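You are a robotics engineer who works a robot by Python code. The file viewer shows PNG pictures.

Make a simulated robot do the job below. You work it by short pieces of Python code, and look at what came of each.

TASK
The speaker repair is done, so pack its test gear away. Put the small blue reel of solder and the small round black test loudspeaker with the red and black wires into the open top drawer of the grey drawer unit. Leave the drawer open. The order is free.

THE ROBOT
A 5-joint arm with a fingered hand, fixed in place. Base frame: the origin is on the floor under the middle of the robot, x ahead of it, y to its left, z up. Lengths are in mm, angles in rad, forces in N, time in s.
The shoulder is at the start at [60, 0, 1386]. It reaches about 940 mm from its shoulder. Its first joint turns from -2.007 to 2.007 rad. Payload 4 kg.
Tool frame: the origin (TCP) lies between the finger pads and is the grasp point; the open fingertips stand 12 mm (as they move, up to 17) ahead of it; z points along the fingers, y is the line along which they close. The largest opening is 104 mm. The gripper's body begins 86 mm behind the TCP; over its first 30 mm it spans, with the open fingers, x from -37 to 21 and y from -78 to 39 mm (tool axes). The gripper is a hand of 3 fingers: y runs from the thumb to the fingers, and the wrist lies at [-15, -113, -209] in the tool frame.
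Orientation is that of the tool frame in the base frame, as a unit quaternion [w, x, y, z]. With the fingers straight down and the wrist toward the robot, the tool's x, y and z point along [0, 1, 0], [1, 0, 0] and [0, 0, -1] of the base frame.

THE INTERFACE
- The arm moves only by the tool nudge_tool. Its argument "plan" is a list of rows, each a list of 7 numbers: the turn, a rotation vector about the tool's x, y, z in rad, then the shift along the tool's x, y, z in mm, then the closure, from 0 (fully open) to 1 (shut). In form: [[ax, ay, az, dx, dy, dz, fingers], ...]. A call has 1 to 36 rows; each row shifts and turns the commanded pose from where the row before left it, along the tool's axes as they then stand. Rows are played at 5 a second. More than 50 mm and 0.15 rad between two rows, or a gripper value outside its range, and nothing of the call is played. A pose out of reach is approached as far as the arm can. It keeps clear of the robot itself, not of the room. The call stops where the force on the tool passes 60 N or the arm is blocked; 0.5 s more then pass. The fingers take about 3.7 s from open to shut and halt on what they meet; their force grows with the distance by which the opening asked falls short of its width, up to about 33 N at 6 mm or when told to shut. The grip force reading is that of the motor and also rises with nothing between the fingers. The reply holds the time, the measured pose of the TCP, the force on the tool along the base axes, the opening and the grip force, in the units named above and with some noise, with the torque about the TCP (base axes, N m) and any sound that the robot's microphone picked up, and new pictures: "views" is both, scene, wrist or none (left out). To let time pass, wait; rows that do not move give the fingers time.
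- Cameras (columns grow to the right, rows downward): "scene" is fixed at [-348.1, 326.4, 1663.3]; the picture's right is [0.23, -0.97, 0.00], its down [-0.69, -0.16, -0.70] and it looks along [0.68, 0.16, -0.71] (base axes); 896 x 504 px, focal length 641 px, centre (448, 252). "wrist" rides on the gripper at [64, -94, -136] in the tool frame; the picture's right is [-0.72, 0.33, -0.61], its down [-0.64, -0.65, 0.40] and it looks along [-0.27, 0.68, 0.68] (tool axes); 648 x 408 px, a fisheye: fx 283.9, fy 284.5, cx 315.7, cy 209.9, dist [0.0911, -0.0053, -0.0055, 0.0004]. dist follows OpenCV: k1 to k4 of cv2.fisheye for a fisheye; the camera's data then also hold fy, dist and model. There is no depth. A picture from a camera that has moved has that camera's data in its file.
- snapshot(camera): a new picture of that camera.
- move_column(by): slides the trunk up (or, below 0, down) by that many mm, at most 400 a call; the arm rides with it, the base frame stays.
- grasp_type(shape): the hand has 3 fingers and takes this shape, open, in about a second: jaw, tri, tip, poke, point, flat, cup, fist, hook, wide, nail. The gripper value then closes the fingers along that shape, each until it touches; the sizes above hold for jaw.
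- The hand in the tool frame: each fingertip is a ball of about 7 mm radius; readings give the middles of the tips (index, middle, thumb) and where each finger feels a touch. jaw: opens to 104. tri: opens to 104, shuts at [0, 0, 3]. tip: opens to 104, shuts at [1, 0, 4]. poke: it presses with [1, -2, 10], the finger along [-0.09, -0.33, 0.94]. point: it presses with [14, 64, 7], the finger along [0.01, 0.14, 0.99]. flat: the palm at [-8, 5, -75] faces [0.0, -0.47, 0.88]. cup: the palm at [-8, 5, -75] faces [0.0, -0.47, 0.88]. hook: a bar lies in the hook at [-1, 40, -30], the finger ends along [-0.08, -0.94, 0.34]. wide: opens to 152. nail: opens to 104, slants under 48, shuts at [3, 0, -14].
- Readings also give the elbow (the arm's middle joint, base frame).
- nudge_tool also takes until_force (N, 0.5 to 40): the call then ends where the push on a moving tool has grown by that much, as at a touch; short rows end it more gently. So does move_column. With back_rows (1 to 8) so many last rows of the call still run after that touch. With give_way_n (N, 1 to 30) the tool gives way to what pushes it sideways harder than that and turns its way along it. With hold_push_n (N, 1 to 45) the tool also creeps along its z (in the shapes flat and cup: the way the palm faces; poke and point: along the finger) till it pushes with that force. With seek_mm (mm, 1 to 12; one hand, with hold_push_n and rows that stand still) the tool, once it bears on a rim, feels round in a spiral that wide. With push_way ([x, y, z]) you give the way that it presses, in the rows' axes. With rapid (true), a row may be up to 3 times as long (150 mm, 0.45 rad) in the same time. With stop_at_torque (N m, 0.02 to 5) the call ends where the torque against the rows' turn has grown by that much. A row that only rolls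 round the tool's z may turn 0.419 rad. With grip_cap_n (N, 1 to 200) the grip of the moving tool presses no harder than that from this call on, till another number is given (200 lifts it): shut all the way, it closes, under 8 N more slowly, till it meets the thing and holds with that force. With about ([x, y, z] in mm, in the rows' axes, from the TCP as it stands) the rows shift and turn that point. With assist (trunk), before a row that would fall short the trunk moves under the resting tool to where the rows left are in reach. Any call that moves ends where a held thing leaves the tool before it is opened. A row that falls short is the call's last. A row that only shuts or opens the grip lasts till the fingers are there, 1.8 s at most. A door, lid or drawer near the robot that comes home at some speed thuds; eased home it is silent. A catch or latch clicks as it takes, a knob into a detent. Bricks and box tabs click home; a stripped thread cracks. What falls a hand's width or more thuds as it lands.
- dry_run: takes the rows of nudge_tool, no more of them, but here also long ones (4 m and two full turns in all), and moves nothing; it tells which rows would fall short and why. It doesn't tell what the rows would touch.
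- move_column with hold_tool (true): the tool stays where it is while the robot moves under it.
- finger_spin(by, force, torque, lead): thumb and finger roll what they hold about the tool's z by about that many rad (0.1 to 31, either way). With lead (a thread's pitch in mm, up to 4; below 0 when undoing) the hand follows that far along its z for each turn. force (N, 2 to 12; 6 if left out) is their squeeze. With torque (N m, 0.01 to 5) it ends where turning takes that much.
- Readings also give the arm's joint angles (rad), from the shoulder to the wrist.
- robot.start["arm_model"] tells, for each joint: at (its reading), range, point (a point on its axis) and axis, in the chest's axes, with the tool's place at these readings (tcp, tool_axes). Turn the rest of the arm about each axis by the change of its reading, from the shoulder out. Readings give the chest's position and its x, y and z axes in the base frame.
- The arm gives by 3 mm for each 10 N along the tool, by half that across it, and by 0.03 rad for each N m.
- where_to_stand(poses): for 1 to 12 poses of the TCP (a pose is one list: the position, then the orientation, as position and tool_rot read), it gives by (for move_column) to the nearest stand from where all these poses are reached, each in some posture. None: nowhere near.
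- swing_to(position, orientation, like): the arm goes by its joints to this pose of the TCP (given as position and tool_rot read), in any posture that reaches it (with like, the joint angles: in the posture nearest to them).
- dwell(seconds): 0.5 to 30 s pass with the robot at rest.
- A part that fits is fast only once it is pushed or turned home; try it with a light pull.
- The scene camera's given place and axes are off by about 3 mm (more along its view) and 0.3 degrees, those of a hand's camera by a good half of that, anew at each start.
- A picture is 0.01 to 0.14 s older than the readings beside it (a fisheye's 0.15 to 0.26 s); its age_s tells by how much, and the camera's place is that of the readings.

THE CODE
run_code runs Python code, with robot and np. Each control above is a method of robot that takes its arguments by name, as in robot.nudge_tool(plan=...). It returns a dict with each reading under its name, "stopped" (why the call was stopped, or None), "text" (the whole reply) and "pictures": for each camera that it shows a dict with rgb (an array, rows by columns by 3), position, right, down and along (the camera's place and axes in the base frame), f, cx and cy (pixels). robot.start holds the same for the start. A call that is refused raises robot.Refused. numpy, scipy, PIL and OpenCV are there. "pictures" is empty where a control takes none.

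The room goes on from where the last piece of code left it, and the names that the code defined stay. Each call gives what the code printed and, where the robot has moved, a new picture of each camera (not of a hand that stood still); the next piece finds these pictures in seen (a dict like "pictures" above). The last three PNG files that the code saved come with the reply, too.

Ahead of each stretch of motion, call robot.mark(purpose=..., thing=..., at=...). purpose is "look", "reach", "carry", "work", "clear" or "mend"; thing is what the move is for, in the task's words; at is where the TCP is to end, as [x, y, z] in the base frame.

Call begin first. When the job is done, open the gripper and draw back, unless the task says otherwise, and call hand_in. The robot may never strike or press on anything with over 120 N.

Request:
begin()

```text
The code runs in /workdir/runs/start0.
time: 0.0
position: [277.0, 169.5, 953.5]
tool_rot: [-0.003, 0.465, 0.885, 0.001]
contact_force: [-0.1, 0.1, 0.5]
ft_torque: [0.01, -0.03, -0.03]
width: 103.6
grip_force: 0.1
shape: jaw
fingertips: [[6.1, 57.7, 3.7], [-10.6, 59.2, 4.7], [-0.1, -59.3, 2.2]]
joint angles: [-0.609, 1.189, 0.0, 2.548, 0.0, -1.241, 0.007]
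elbow: [327.0, 186.4, 1477.1]
trunk travel left (down, up): [-899.0, 91.0]
chest position: [-0.1, 0.2, 1387.2]
chest axes: [[1.0, 0.0, 0.0], [0.0, 1.0, -0.0002], [0.0, 0.0002, 1.0]]
at 0 s; pictures: scene, wrist
```

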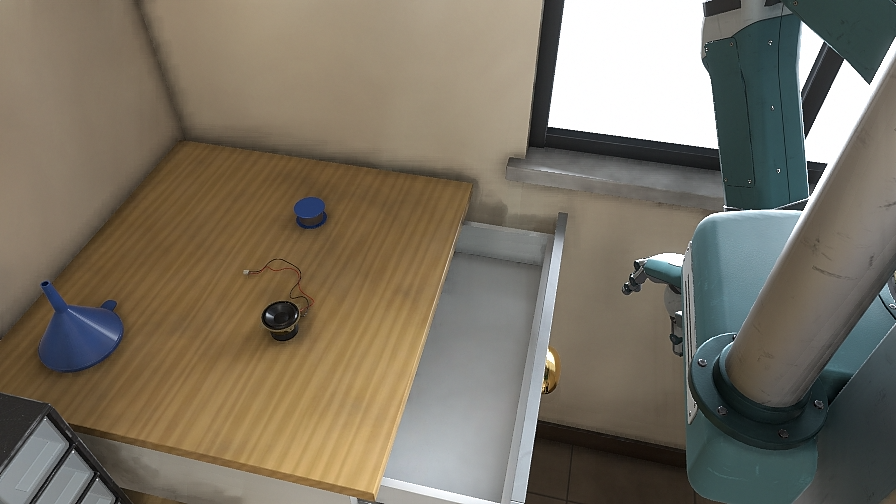

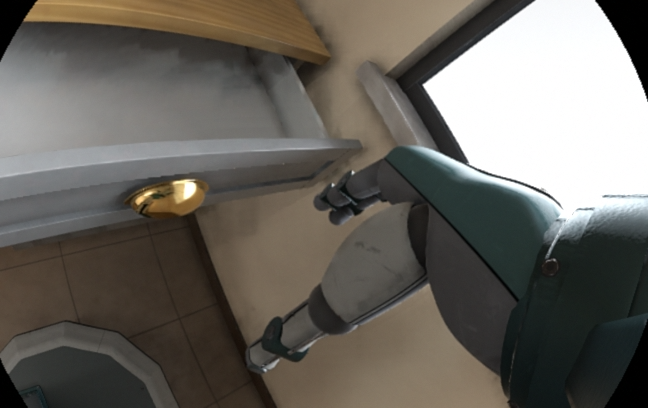

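```python
import json
s=robot.start
for k,v in s.items():
    if k not in('pictures',): print(k,':',v)
for c,p in s['pictures'].items():
    print(c,{k:v for k,v in p.items() if k!='rgb'})
from PIL import Image
im=Image.fromarray(s['pictures']['scene']['rgb'])
im.crop((220,180,360,360)).resize((980,1260),Image.LANCZOS).save('a.png')
im.resize((1792,1008),Image.LANCZOS).save('b.png')
Image.fromarray(s['pictures']['wrist']['rgb']).resize((1620,1020),Image.LANCZOS).save('c.png')
```

```text
stopped : None
text : time: 0.0
position: [277.0, 169.5, 953.5]
tool_rot: [-0.003, 0.465, 0.885, 0.001]
contact_force: [-0.1, 0.1, 0.5]
ft_torque: [0.01, -0.03, -0.03]
width: 103.6
grip_force: 0.1
shape: jaw
fingertips: [[6.1, 57.7, 3.7], [-10.6, 59.2, 4.7], [-0.1, -59.3, 2.2]]
joint angles: [-0.609, 1.189, 0.0, 2.548, 0.0, -1.241, 0.007]
elbow: [327.0, 186.4, 1477.1]
trunk travel left (down, up): [-899.0, 91.0]
chest position: [-0.1, 0.2, 1387.2]
chest axes: [[1.0, 0.0, 0.0], [0.0, 1.0, -0.0002], [0.0, 0.0002, 1.0]]
time : 0.0
position : [277.0, 169.5, 953.5]
tool_rot : [-0.003, 0.465, 0.885, 0.001]
contact_force : [-0.1, 0.1, 0.5]
ft_torque : [0.01, -0.03, -0.03]
width : 103.6
grip_force : 0.1
shape : jaw
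fingertips : [[6.1, 57.7, 3.7], [-10.6, 59.2, 4.7], [-0.1, -59.3, 2.2]]
joint angles : [-0.609, 1.189, 0.0, 2.548, 0.0, -1.241, 0.007]
elbow : [327.0, 186.4, 1477.1]
trunk travel left (down, up) : [-899.0, 91.0]
chest position : [-0.1, 0.2, 1387.2]
chest axes : [[1.0, 0.0, 0.0], [0.0, 1.0, -0.0002], [0.0, 0.0002, 1.0]]
arm_model : {'at': [-0.60947, 1.18892, 0.0, 2.54766, 0.0, -1.24058, 0.00785], 'range': [[-1.95477, 1.95477], [-0.31416, 2.70526], [0.0, 0.0], [0.03491, 2.56563], [0.0, 0.0], [-2.00713, 2.00713], [-3.00197, 3.00197]], 'point': [[60.0, -0.2, -99.9], [60.0, -0.2, 0.1], [137.4, 53.8, 38.0], [329.6, 188.0, 91.9], [302.8, 169.3, -23.0], [192.0, 92.0, -222.8], [226.6, 116.1, -278.7]], 'axis': [[0.0, 0.0002, -1.0], [-0.5724, 0.82, 0.0001], [0.0, 0.0, 0.0], [-0.5724, 0.82, 0.0001], [0.0, 0.0, 0.0], [-0.5724, 0.82, 0.0001], [0.4935, 0.3446, -0.7986]], 'slides': [False, False, False, False, False, False, False], 'tcp': [276.4, 169.6, -431.9], 'tool_axes': [[-0.5673, 0.8235, 0.0048], [0.8235, 0.5673, 0.0001], [-0.0027, 0.004, -1.0]]}
scene {'position': array([-348.1,  326.4, 1663.3]), 'right': array([ 0.2291, -0.9734,  0.    ]), 'down': array([-0.6918, -0.1628, -0.7035]), 'along': array([ 0.6848,  0.1612, -0.7107]), 'f': 641.0, 'cx': 448.0, 'cy': 252.0, 'age_s': 0.053}
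wrist {'position': array([ 162.5,  169.1, 1090.1]), 'right': array([ 0.6788, -0.4094,  0.6097]), 'down': array([-0.1752, -0.8966, -0.4068]), 'along': array([ 0.7131,  0.1693, -0.6802]), 'f': 283.9, 'cx': 315.7, 'cy': 209.9, 'fy': 284.5, 'dist': array([ 0.0911, -0.0053, -0.0055,  0.0004]), 'model': 'fisheye', 'age_s': 0.213}
at 0 s; pictures: a.png, b.png, c.png
```

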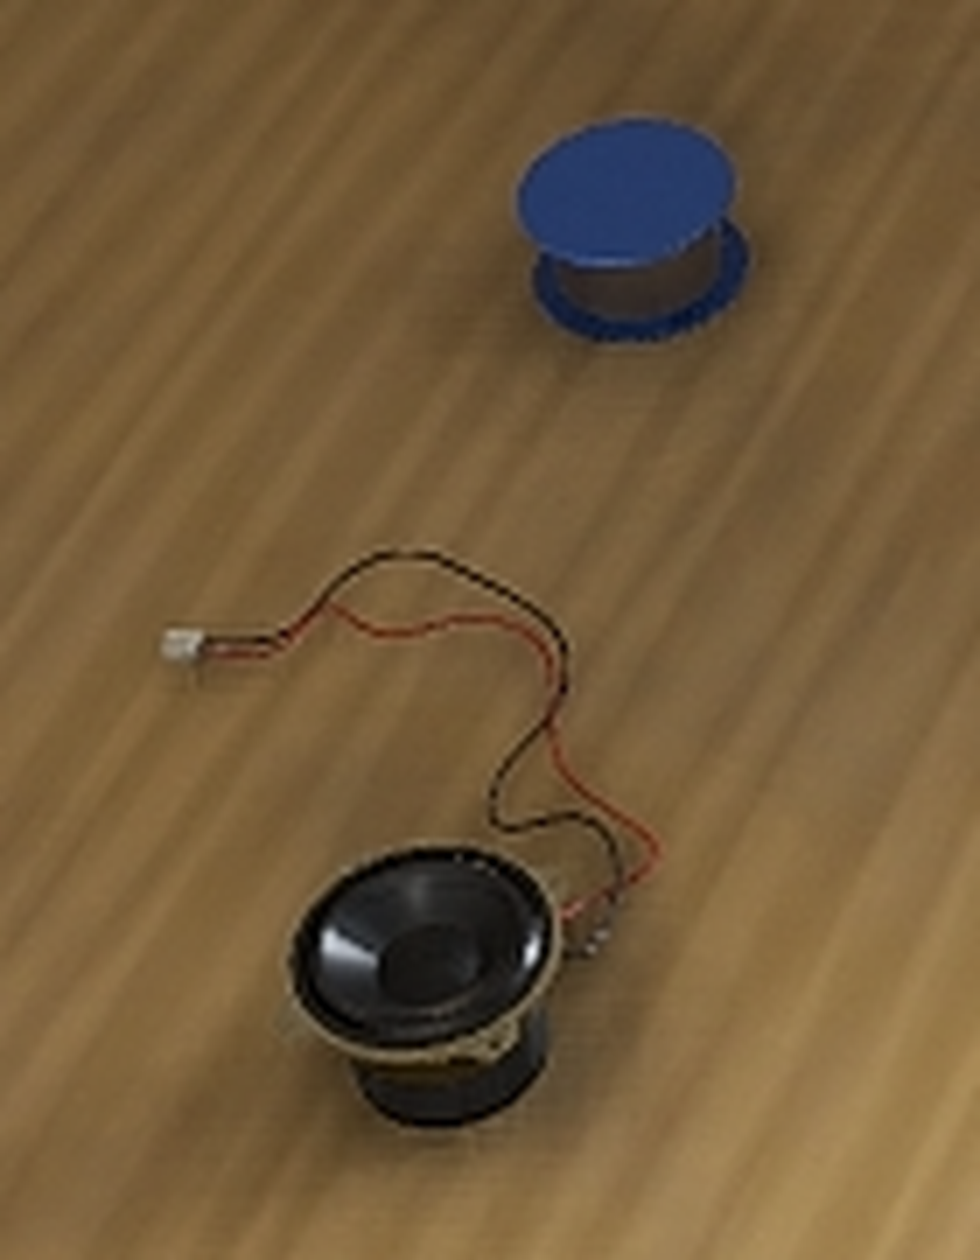

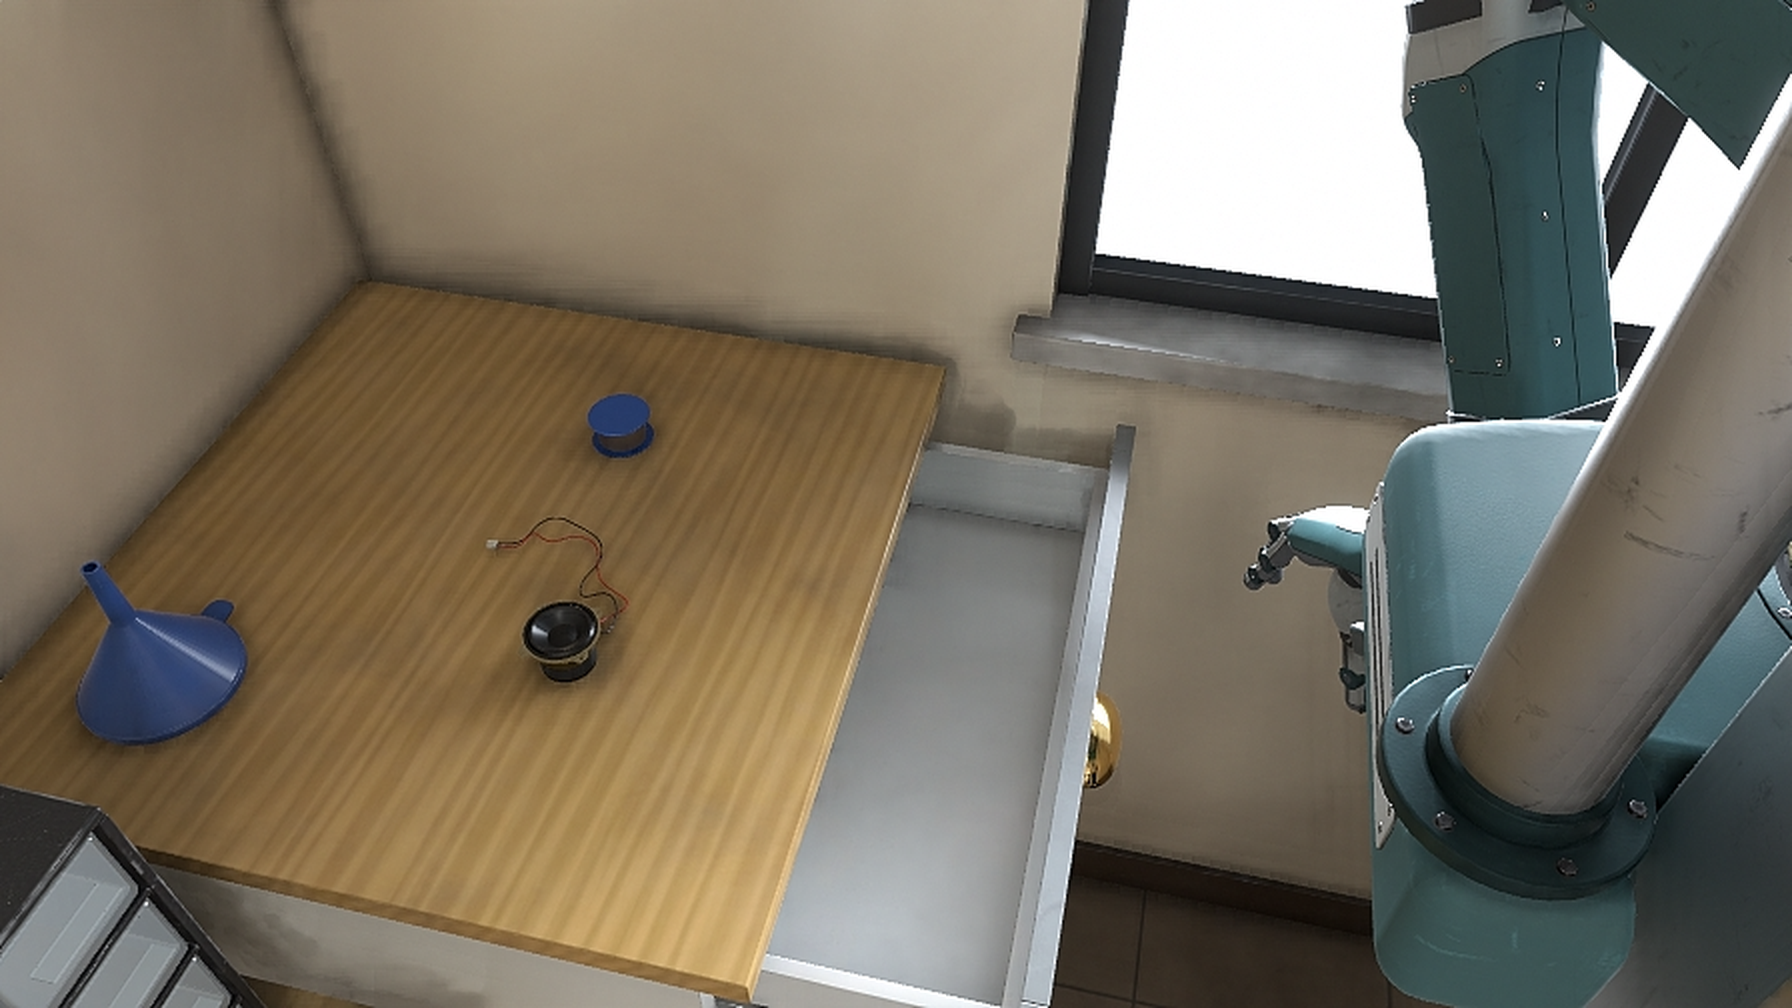

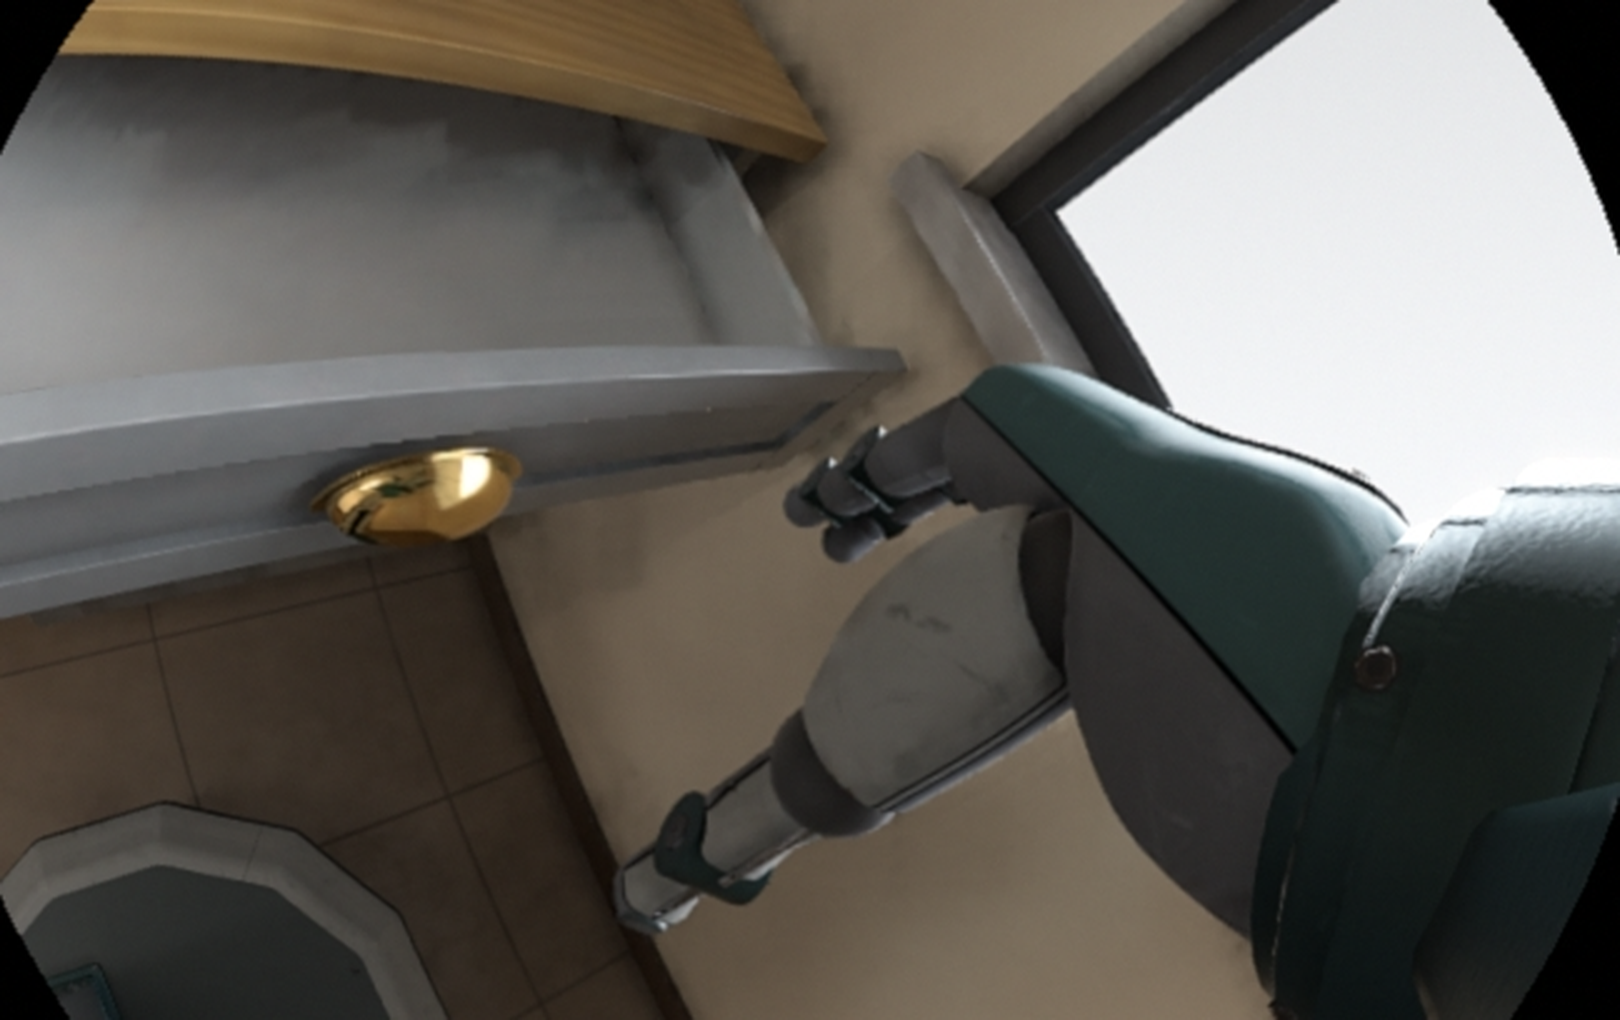

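```python
import cv2
from scipy.spatial.transform import Rotation as Rot
def ray(p,u,v):
    if p.get('model')=='fisheye':
        K=np.array([[p['f'],0,p['cx']],[0,p['fy'],p['cy']],[0,0,1]])
        xd=(u-p['cx'])/p['f']; yd=(v-p['cy'])/p['fy']; td=np.hypot(xd,yd); k=p['dist']; t=td
        for _ in range(30):
            t=t-(t*(1+k[0]*t**2+k[1]*t**4+k[2]*t**6+k[3]*t**8)-td)/(1+3*k[0]*t**2+5*k[1]*t**4+7*k[2]*t**6+9*k[3]*t**8)
        c=np.array([np.sin(t)*xd/max(td,1e-9),np.sin(t)*yd/max(td,1e-9),np.cos(t)])
    else:
        c=np.array([(u-p['cx'])/p['f'],(v-p['cy'])/p['f'],1])
    d=c[0]*np.array(p['right'])+c[1]*np.array(p['down'])+c[2]*np.array(p['along'])
    return np.array(p['position'],float),d/np.linalg.norm(d)
def proj(p,X):
    X=np.atleast_2d(X)-np.array(p['position'])
    c=np.stack([X@np.array(p['right']),X@np.array(p['down']),X@np.array(p['along'])],1)
    if p.get('model')=='fisheye':
        r=np.hypot(c[:,0],c[:,1]); t=np.arctan2(r,c[:,2]); k=p['dist']
        td=t*(1+k[0]*t**2+k[1]*t**4+k[2]*t**6+k[3]*t**8)
        return np.stack([p['cx']+p['f']*td*c[:,0]/r,p['cy']+p['fy']*td*c[:,1]/r],1)
    return np.stack([p['cx']+p['f']*c[:,0]/c[:,2],p['cy']+p['f']*c[:,1]/c[:,2]],1)
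def tri(*rs):
    A=np.zeros((3,3));b=np.zeros(3)
    for o,d in rs:
        M=np.eye(3)-np.outer(d,d);A+=M;b+=M@o
    X=np.linalg.solve(A,b)
    return X.round(1),[round(float(np.linalg.norm(np.cross(X-o,d))),1) for o,d in rs]
def atz(p,u,v,z):
    o,d=ray(p,u,v); return (o+d*(z-o[2])/d[2]).round(1)
def crop(p,box,k,name,grid=10):
    from PIL import ImageDraw
    im=Image.fromarray(p['rgb'] if isinstance(p,dict) else p).crop(box).resize(((box[2]-box[0])*k,(box[3]-box[1])*k),Image.BICUBIC)
    d=ImageDraw.Draw(im)
    for x in range(-(-box[0]//grid)*grid,box[2],grid):
        X=(x-box[0]+.5)*k; d.line([(X,0),(X,8)],fill=(255,255,0)); d.text((X+2,8),str(x),fill=(255,255,0))
    for y in range(-(-box[1]//grid)*grid,box[3],grid):
        Y=(y-box[1]+.5)*k; d.line([(0,Y),(8,Y)],fill=(255,255,0)); d.text((10,Y-4),str(y),fill=(255,255,0))
    if name: im.save(name)
    return im
S0=s['pictures']['scene'];W0=s['pictures']['wrist']
def avg(cam,n=6):
    ps=[robot.snapshot(camera=cam)['pictures'][cam] for _ in range(n)]
    p=dict(ps[-1]); p['rgb']=np.mean([q['rgb'].astype(float) for q in ps],0).round().astype(np.uint8)
    for k in('position','right','down','along'): p[k]=np.mean([q[k] for q in ps],0)
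    return p
S0=avg('scene');W0=avg('wrist')
crop(S0,(440,150,590,290),8,'a.png')
crop(W0,(230,20,390,200),7,'b.png')
crop(S0,(340,330,580,504),6,'c.png')
```

```text
at 0 s; pictures: a.png, b.png, c.png
```

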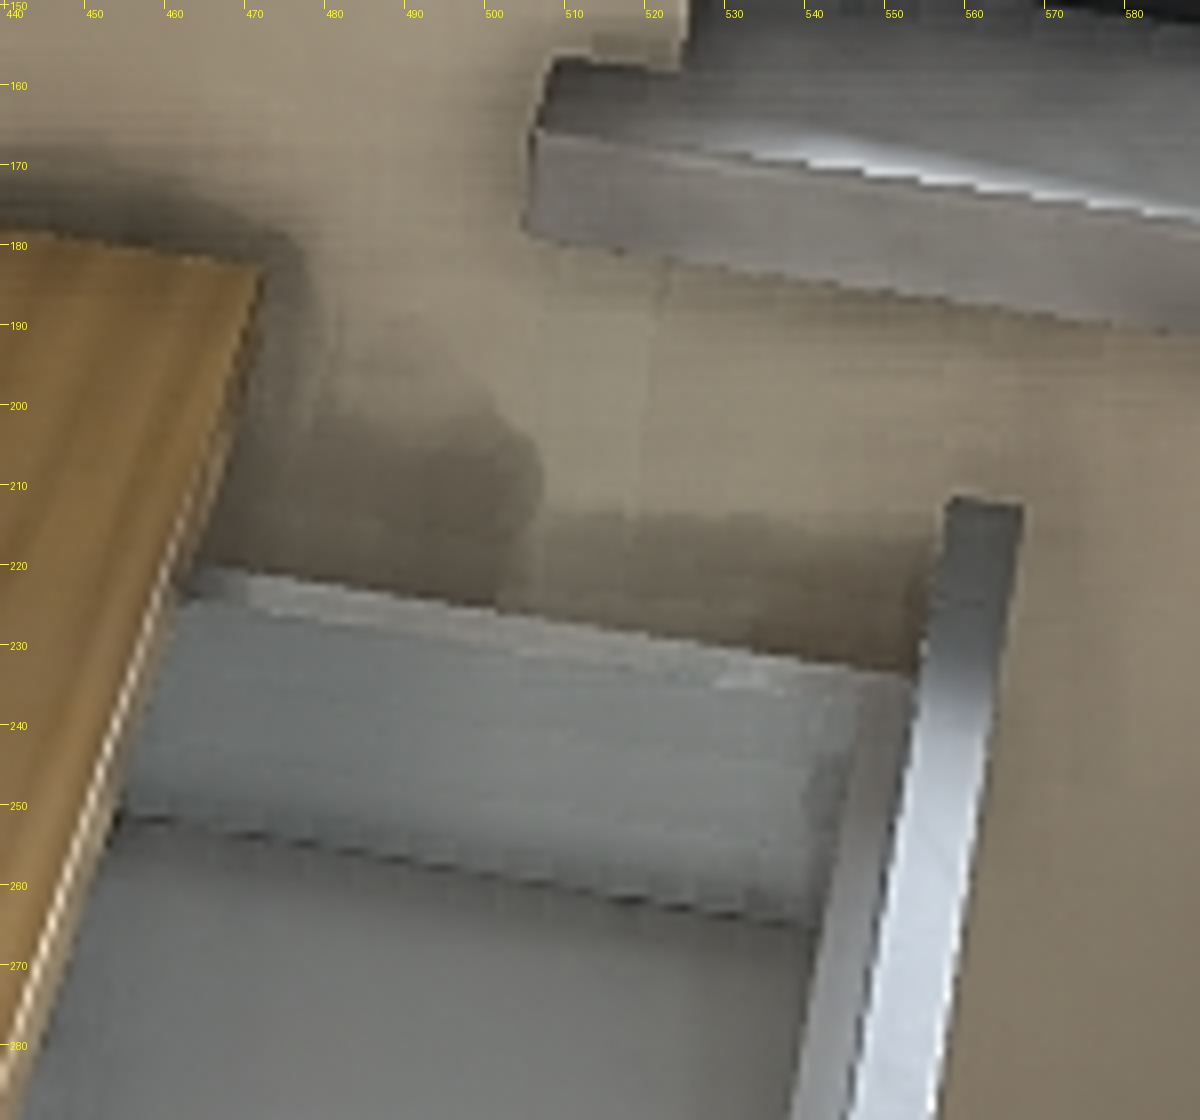

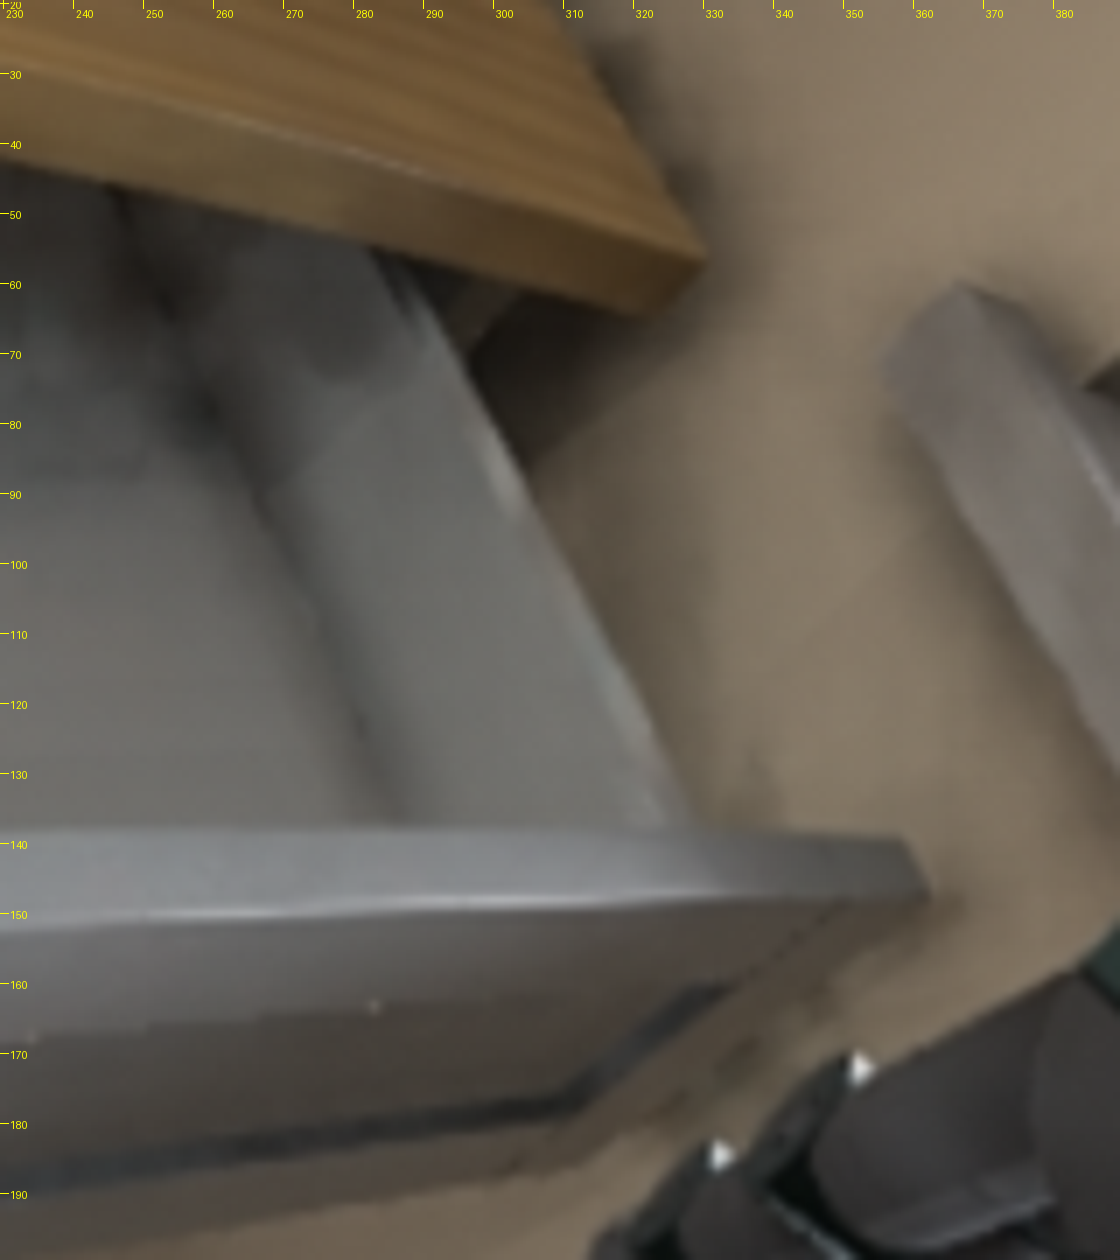

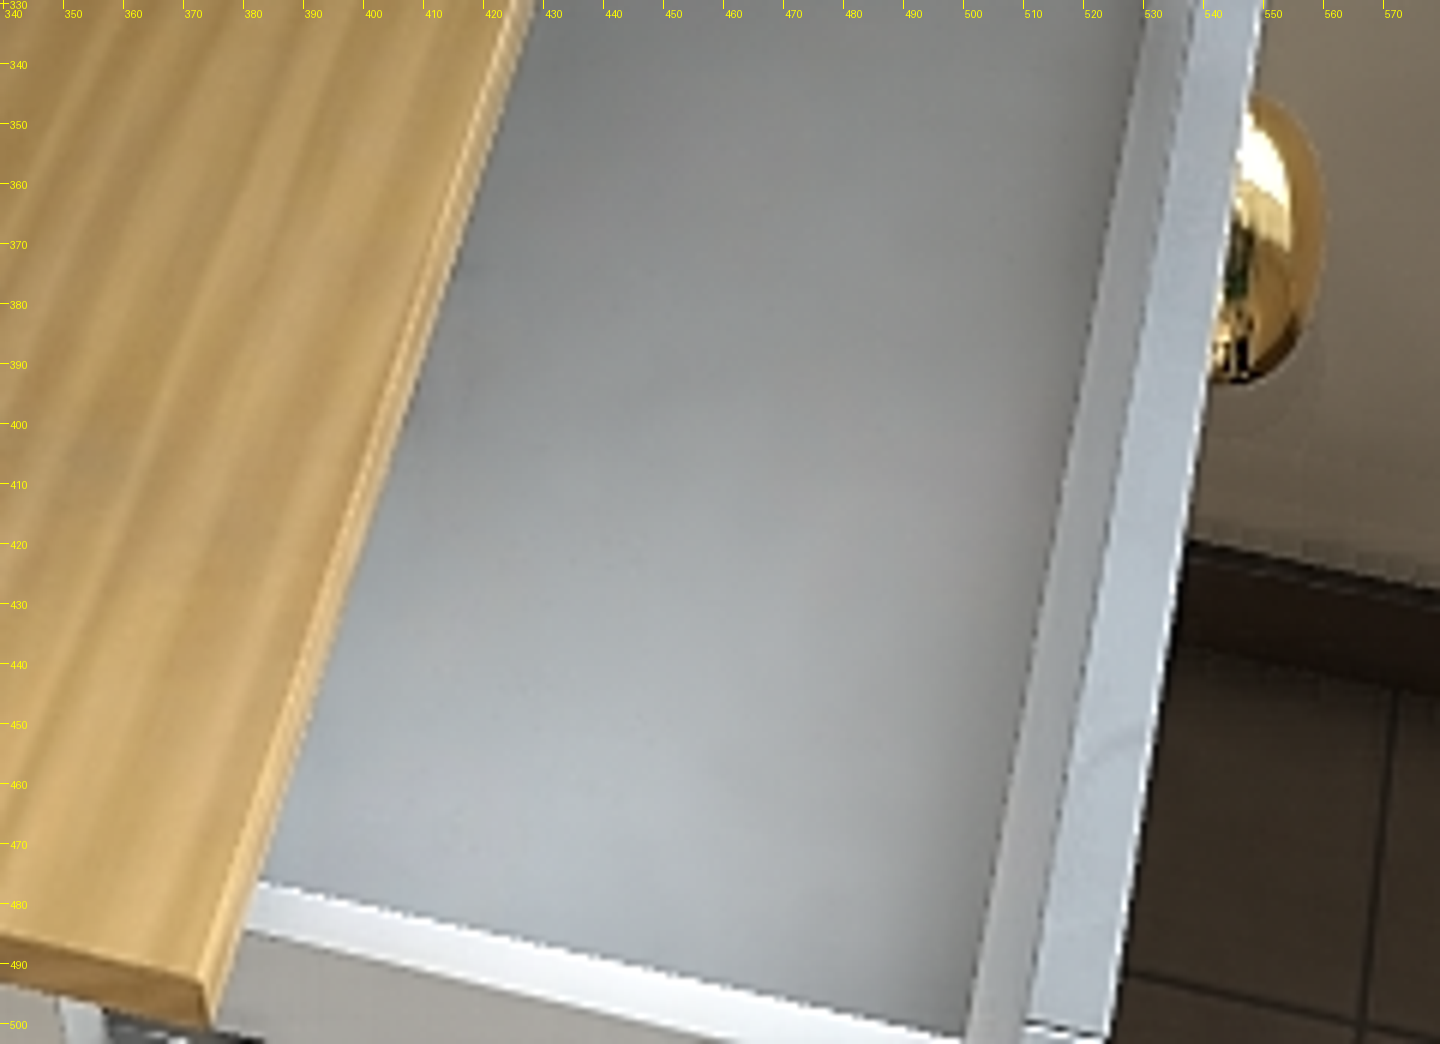

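```python
print('top corner',tri(ray(S0,472,183),ray(W0,330.5,56.5)))
print('front outer',tri(ray(S0,567.5,212.6),ray(W0,362.5,147.3)))
print('front inner',tri(ray(S0,558,211.3),ray(W0,358,139.5)))
print('sill',tri(ray(S0,506.3,165.8),ray(W0,366.5,60)))
# lines: side wall top (outer edge) and floor line
def line_pt(p1,a,b,p2,uv):
    o,d1=ray(p1,*a);_,d2=ray(p1,*b);n=np.cross(d1,d2)
    o2,d=ray(p2,*uv); return (o2+d*((o-o2)@n)/(d@n)).round(1)
for uv in[(296,70),(304,86),(329,136)]: print('side top',line_pt(S0,(465,220),(553,233.5),W0,uv))
for uv in[(247,49),(266,91),(281,123)]: print('floor',line_pt(S0,(455,251.5),(540,265),W0,uv))
for z in (840,850,860,870):
    print(z,[atz(S0,*q,z) for q in[(472,183),(373.5,493),(183,140),(0,342)]])
crop(S0,(285,188,337,238),20,'a.png',5)
crop(S0,(235,250,325,350),12,'b.png',5)
```

```text
top corner (array([588. , 500.6, 887.4]), [1.5, 1.5])
front outer (array([582.9, 314.6, 855. ]), [1.1, 1.1])
front inner (array([585.4, 332.3, 852.8]), [0.9, 0.9])
sill (array([584.4, 437.2, 943.2]), [0.7, 0.7])
side top [549.2 511.8 827.6]
side top [554.6 475.4 822.8]
side top [565.5 365.9 813.4]
floor [552.6 679.  731.7]
floor [577.6 568.1 707.2]
floor [582.1 477.5 703.6]
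840 [array([647.5, 510.9, 840. ]), array([-12. , 506.3, 840. ]), array([ 647.7, 1155.7,  840. ]), array([  86.7, 1159. ,  840. ])]
850 [array([635.4, 508.6, 850. ]), array([-16.1, 504.1, 850. ]), array([ 635.6, 1145.6,  850. ]), array([  81.5, 1148.9,  850. ])]
860 [array([623.3, 506.4, 860. ]), array([-20.2, 502. , 860. ]), array([ 623.6, 1135.6,  860. ]), array([  76.2, 1138.8,  860. ])]
870 [array([611.2, 504.2, 870. ]), array([-24.3, 499.8, 870. ]), array([ 611.5, 1125.5,  870. ]), array([  70.9, 1128.7,  870. ])]
at 0 s; pictures: a.png, b.png
```

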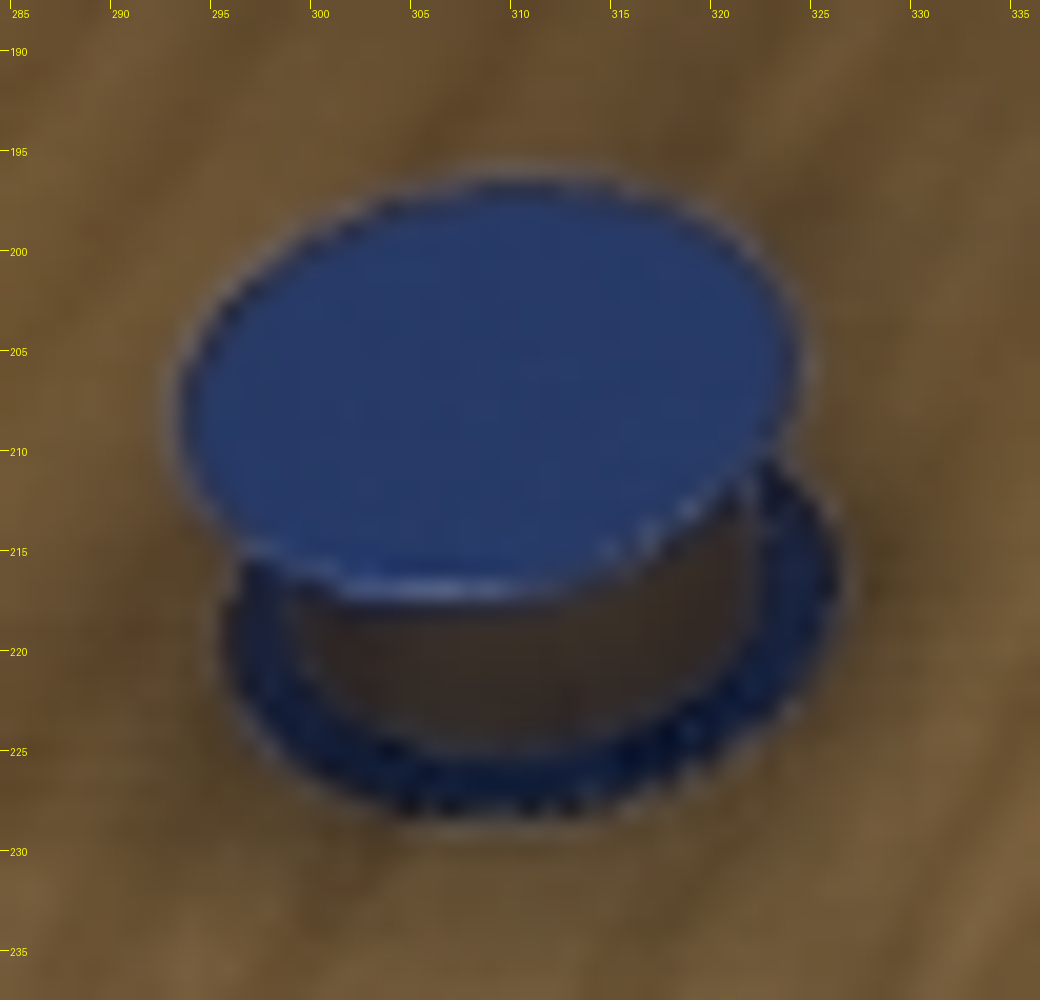

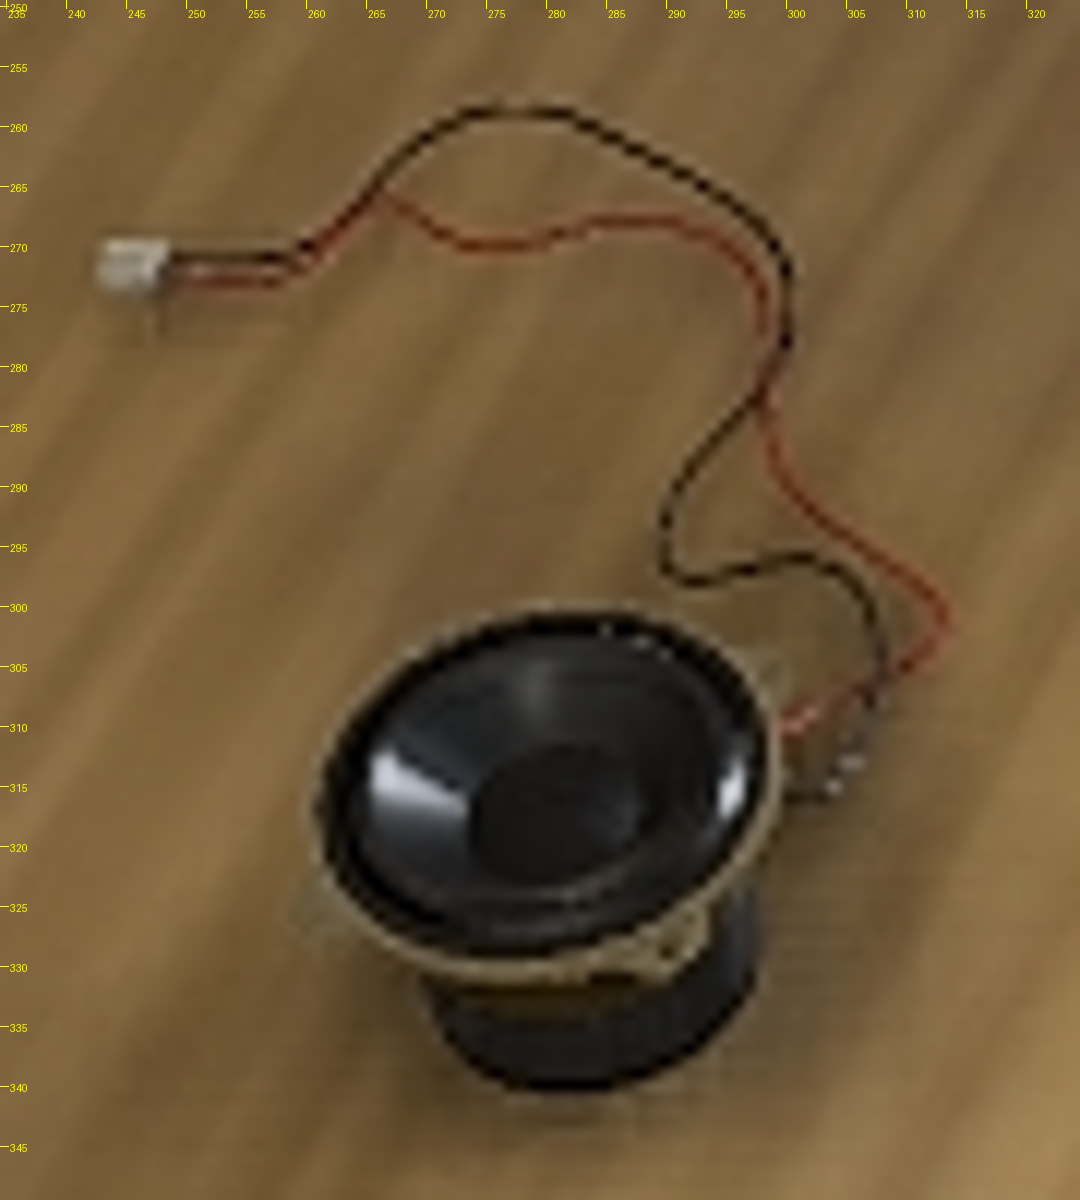

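```python
crop(W0,(0,0,340,260),4,'a.png',20)
for uv in[(230,28),(260,36),(290,44),(310,50)]: print('top edge',line_pt(S0,(472,183),(373.5,493),W0,uv))
for uv in[(230,151.5),(260,150),(300,148.3),(340,147.5),(0,177)]: print('front outer edge',line_pt(S0,(567.5,212.6),(524,500),W0,uv))
for uv in[(230,138),(300,138),(340,139)]: print('front inner edge',line_pt(S0,(558,211.3),(510.5,499),W0,uv))
from scipy.optimize import least_squares
def circ(p,pts,z):
    P=np.array([atz(p,*q,z)[:2] for q in pts])
    r=least_squares(lambda a:np.linalg.norm(P-a[:2],axis=1)-a[2],[*P.mean(0),25]); return r.x.round(1),np.abs(r.fun).max().round(1)
reel_top=[(293.2,208),(296,202.3),(302,198.3),(310.5,196.2),(319,198),(324.5,205),(322,210.7),(316,214.6),(307,217),(298,215)]
reel_bot=[(295.4,219),(298,224.5),(304,228),(310,228.6),(317,227),(323,223),(326.5,217)]
sp_top=[(260.6,317),(263,310),(272,302.8),(283,299.8),(293,302.5),(299.5,312),(297,321),(288,327.8),(276,330.6),(265,327)]
sp_bot=[(270.5,334.5),(274,338.7),(281,340.6),(289,339),(295,334.5),(297.7,329)]
ZT=887
print('reel bot',circ(S0,reel_bot,ZT))
for h in(24,28,32,36):print(h,circ(S0,reel_top,ZT+h))
print('sp bot',circ(S0,sp_bot,ZT))
for h in(24,28,32,36,40):print(h,circ(S0,sp_top,ZT+h))
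for q in[(243,271),(277,258.5),(300,272),(313.5,301),(305,314)]:print(atz(S0,*q,ZT+8))
print('top',[atz(S0,*q,ZT) for q in[(472,183),(373.5,493),(183,140),(0,342)]])
print('drawer rim',[atz(S0,*q,825) for q in[(462,224),(547.5,237),(382,476),(500,502)]])
for z in(720,740,760):print('floor',[atz(S0,*q,z) for q in[(455,251.5),(540,265)]])
print('funnel',atz(S0,82,340,ZT))
```

```text
top edge [369.7 498.7 887.6]
top edge [422.3 499.3 886.3]
top edge [482.8 499.7 886.8]
top edge [530.  500.  886.7]
front outer edge [321.8 313.2 858.2]
front outer edge [362.3 313.4 857.8]
front outer edge [427.6 313.6 857.8]
front outer edge [514.8 313.8 856.9]
front outer edge [107.8 312.6 858.2]
front inner edge [328.  330.7 858.4]
front inner edge [438.6 331.2 856.1]
front inner edge [530.2 331.6 854.2]
reel bot (array([427.2, 762. ,  27.4]), np.float64(0.7))
24 (array([431.1, 763.7,  27.4]), np.float64(0.6))
28 (array([426.9, 761.4,  27.3]), np.float64(0.6))
32 (array([422.8, 759.1,  27.1]), np.float64(0.6))
36 (array([418.6, 756.7,  27. ]), np.float64(0.6))
sp bot (array([181. , 707.5,  20.8]), np.float64(0.1))
24 (array([189.1, 712.4,  29.2]), np.float64(0.7))
28 (array([186.2, 710.4,  29.1]), np.float64(0.7))
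32 (array([183.4, 708.3,  28.9]), np.float64(0.6))
36 (array([180.5, 706.3,  28.8]), np.float64(0.6))
40 (array([177.7, 704.2,  28.6]), np.float64(0.7))
[272.6 817.6 895. ]
[311.9 775.1 895. ]
[291.9 725.8 895. ]
[238.7 681.2 895. ]
[211.1 684.1 895. ]
top [array([590.6, 500.3, 887. ]), array([-31.2, 496.1, 887. ]), array([ 590.9, 1108.4,  887. ]), array([  61.9, 1111.5,  887. ])]
drawer rim [array([539.6, 507.7, 825. ]), array([541.3, 343.2, 825. ]), array([ 19.5, 505.7, 825. ]), array([ 20.9, 342.3, 825. ])]
floor [array([565.6, 526.6, 720. ]), array([567.5, 350.1, 720. ])]
floor [array([546.2, 522.3, 740. ]), array([548.1, 349.6, 740. ])]
floor [array([526.8, 518.1, 760. ]), array([528.6, 349.1, 760. ])]
funnel [ 93.3 994.4 887. ]
at 0 s; pictures: a.png
```

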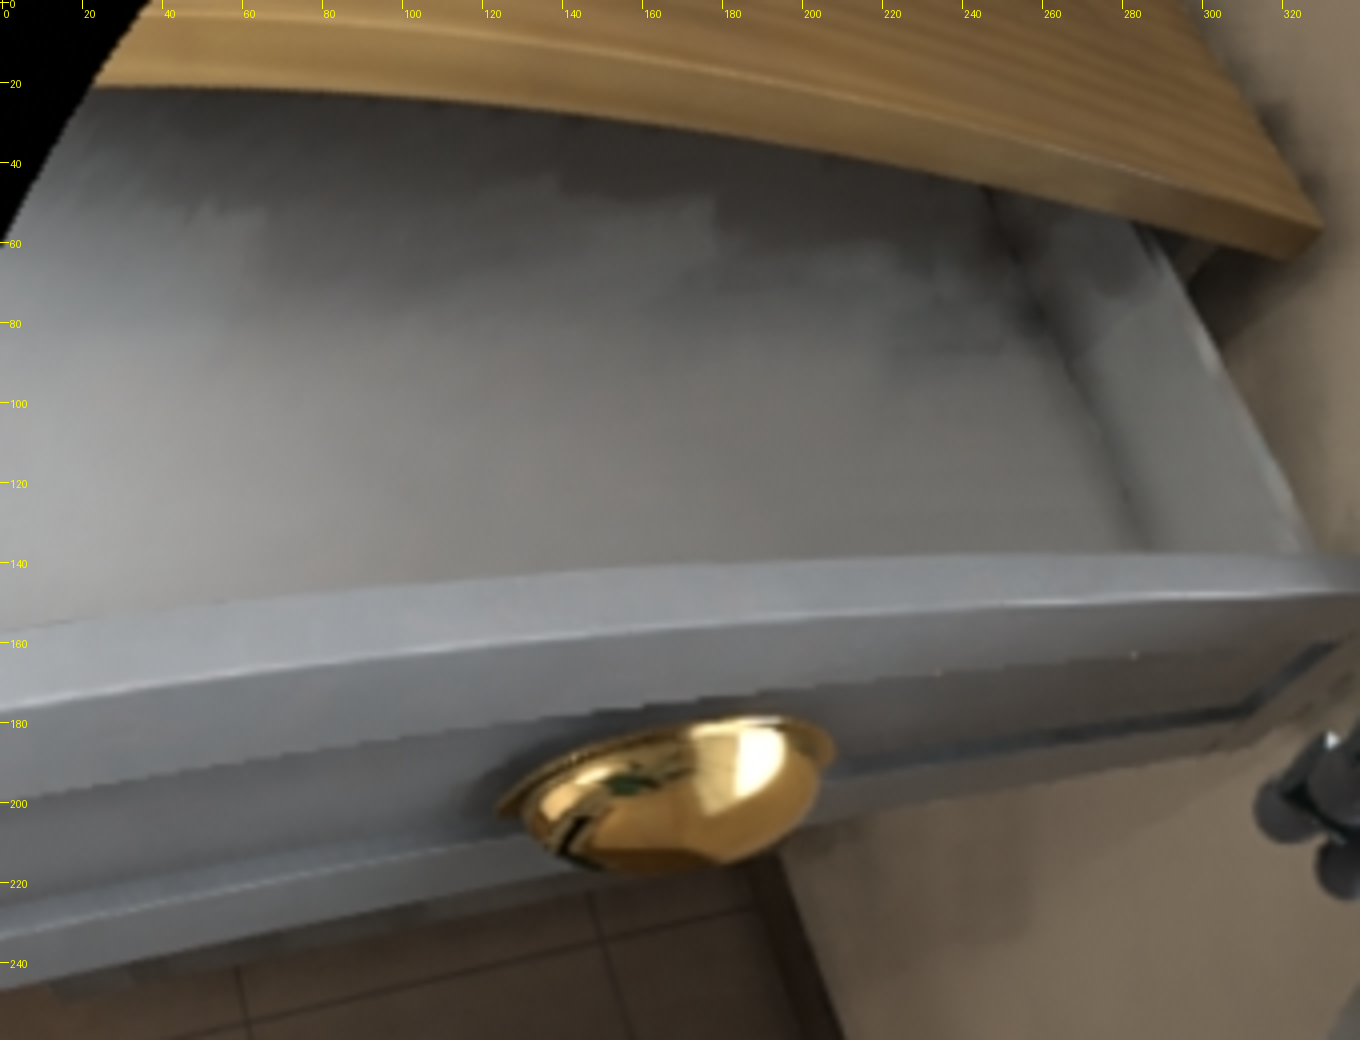

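```python
AM=s['arm_model']
def fk(q,chest=(0,0,1386)):
    T=np.eye(4);pts=[]
    for i in range(7):
        a=np.array(AM['axis'][i]);p=np.array(AM['point'][i])
        pts.append((T@np.r_[p,1])[:3]+chest)
        if np.linalg.norm(a)<.5: continue
        R=Rot.from_rotvec(a/np.linalg.norm(a)*(q[i]-AM['at'][i])).as_matrix()
        M=np.eye(4);M[:3,:3]=R;M[:3,3]=p-R@p;T=T@M
    return (T@np.r_[AM['tcp'],1])[:3]+chest,T[:3,:3]@np.array(AM['tool_axes']).T,pts
q0=list(AM['at']);q0[0]=0;q0[6]=0
P0,R0,pts=fk(q0);print(P0,R0.round(4),np.round(pts,1))
LAT=P0[1]+0.2
def ori(p,tilt=0):
    r=np.hypot(p[0]-60,p[1]);th=np.arctan2(p[1],p[0]-60)-np.arcsin(LAT/r)
    return Rot.from_euler('z',th).as_matrix()@Rot.from_euler('y',-tilt).as_matrix()@R0
def q2R(q): return Rot.from_quat([q[1],q[2],q[3],q[0]]).as_matrix()
def R2q(R):
    q=Rot.from_matrix(R).as_quat();return [float(q[3]),float(q[0]),float(q[1]),float(q[2])]
def rows_from(p,R,poses):
    rows=[];p=np.array(p,float)
    for P,Rn,c in poses:
        rows.append([*Rot.from_matrix(R.T@Rn).as_rotvec(),*(R.T@(np.array(P)-p)),c]);p=np.array(P,float);R=Rn
    return [[float(x) for x in r] for r in rows]
def tilt_of(r):
    R=q2R(r['tool_rot']);return float(np.arctan2(R[2,1],-R[2,2]))
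def path(r,way,c0,n,blend=40):
    # way: list of (x,y,z,tilt,closure); rounded corners, eased speed
    W=[np.r_[r['position'],tilt_of(r),c0]]+[np.array(w,float) for w in way]
    D=[W[0]]
    for i in range(1,len(W)-1):
        a,b,c=W[i-1],W[i],W[i+1];la=np.linalg.norm((b-a)[:3]);lc=np.linalg.norm((c-b)[:3])
        A=b+(a-b)*min(blend/la,.5);C=b+(c-b)*min(blend/lc,.5)
        D+=[(1-t)**2*A+2*t*(1-t)*b+t*t*C for t in np.linspace(0,1,15)]
    D=np.array(D+[W[-1]]);L=np.r_[0,np.cumsum(np.linalg.norm(np.diff(D[:,:3],axis=0),axis=1)+1e-6)]
    v=np.minimum(1,np.minimum(np.arange(n)+.7,np.arange(n)[::-1]+.7)/min(3.5,n/2));u=np.cumsum(v)/v.sum()*L[-1]
    X=np.stack([np.interp(u,L,D[:,k]) for k in range(5)],1)
    return rows_from(r['position'],q2R(r['tool_rot']),[(x[:3],ori(x[:3],x[3]),float(np.clip(x[4],0,1))) for x in X]),X
rows,X=path(s,[(255,380,990,0,.05),(181,707,985,0,.12)],0,16,100)
print(np.round(rows,2));print(robot.dry_run(plan=rows)['text'])
for t in(8,10,12,14,16,20):
    p=[427,762,905];print(t,robot.where_to_stand(poses=[p+R2q(ori(p,np.radians(t)))])['text'])
for p in([181,707,908],[250,405,768],[250,405,980]):print(robot.where_to_stand(poses=[p+R2q(ori(p))])['text'])
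```

```text
[334.50325388  14.88888421 953.99722523] [[-0.e+00  1.e+00 -1.e-04]
 [ 1.e+00  0.e+00  1.e-04]
 [ 1.e-04  0.e+00 -1.e+00]] [[ 6.0000e+01 -2.0000e-01  1.2861e+03]
 [ 6.0000e+01 -2.0000e-01  1.3861e+03]
 [ 1.5440e+02 -2.0000e-01  1.4240e+03]
 [ 3.8880e+02 -2.0000e-01  1.4779e+03]
 [ 3.5610e+02 -2.0000e-01  1.3630e+03]
 [ 2.2100e+02 -2.0000e-01  1.1632e+03]
 [ 2.6320e+02 -2.0000e-01  1.1073e+03]]
[[ 0.000e+00 -1.000e-02 -3.000e-02  7.370e+00  4.010e+00 -1.400e+00
   0.000e+00]
 [-0.000e+00 -0.000e+00 -6.000e-02  1.756e+01  1.030e+01 -3.520e+00
   1.000e-02]
 [-0.000e+00 -0.000e+00 -9.000e-02  2.685e+01  1.801e+01 -5.590e+00
   1.000e-02]
 [-0.000e+00 -0.000e+00 -1.000e-01  3.266e+01  2.626e+01 -7.240e+00
   2.000e-02]
 [-0.000e+00 -0.000e+00 -8.000e-02  3.027e+01  2.910e+01 -6.750e+00
   3.000e-02]
 [-0.000e+00 -0.000e+00 -7.000e-02  2.871e+01  3.095e+01 -5.150e+00
   4.000e-02]
 [-0.000e+00 -0.000e+00 -6.000e-02  2.739e+01  3.235e+01 -3.460e+00
   5.000e-02]
 [-0.000e+00 -0.000e+00 -6.000e-02  2.623e+01  3.343e+01 -1.770e+00
   6.000e-02]
 [-0.000e+00 -0.000e+00 -5.000e-02  2.522e+01  3.424e+01 -1.000e-01
   7.000e-02]
 [ 0.000e+00 -0.000e+00 -4.000e-02  2.388e+01  3.519e+01  6.400e-01
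   8.000e-02]
 [ 0.000e+00 -0.000e+00 -4.000e-02  2.232e+01  3.620e+01  6.400e-01
   9.000e-02]
 [ 0.000e+00 -0.000e+00 -3.000e-02  2.092e+01  3.703e+01  6.400e-01
   1.000e-01]
 [ 0.000e+00 -0.000e+00 -3.000e-02  1.966e+01  3.771e+01  6.300e-01
   1.100e-01]
 [ 0.000e+00 -0.000e+00 -2.000e-02  1.429e+01  2.953e+01  4.900e-01
   1.100e-01]
 [ 0.000e+00 -0.000e+00 -1.000e-02  8.610e+00  1.878e+01  3.100e-01
   1.200e-01]
 [ 0.000e+00 -0.000e+00 -0.000e+00  3.450e+00  7.770e+00  1.300e-01
   1.200e-01]]
every row is in reach
fingertips at the last pose, as now bent (base frame): [[185.0, 765.0, 982.0], [202.0, 763.0, 981.0], [169.0, 649.0, 983.0]]
8 by: None
10 by: None
12 by: None
14 by: None
16 by: None
20 by: None
by: -200.0
by: 0.0
by: 0.0
at 0 s; pictures: scene, wrist
```

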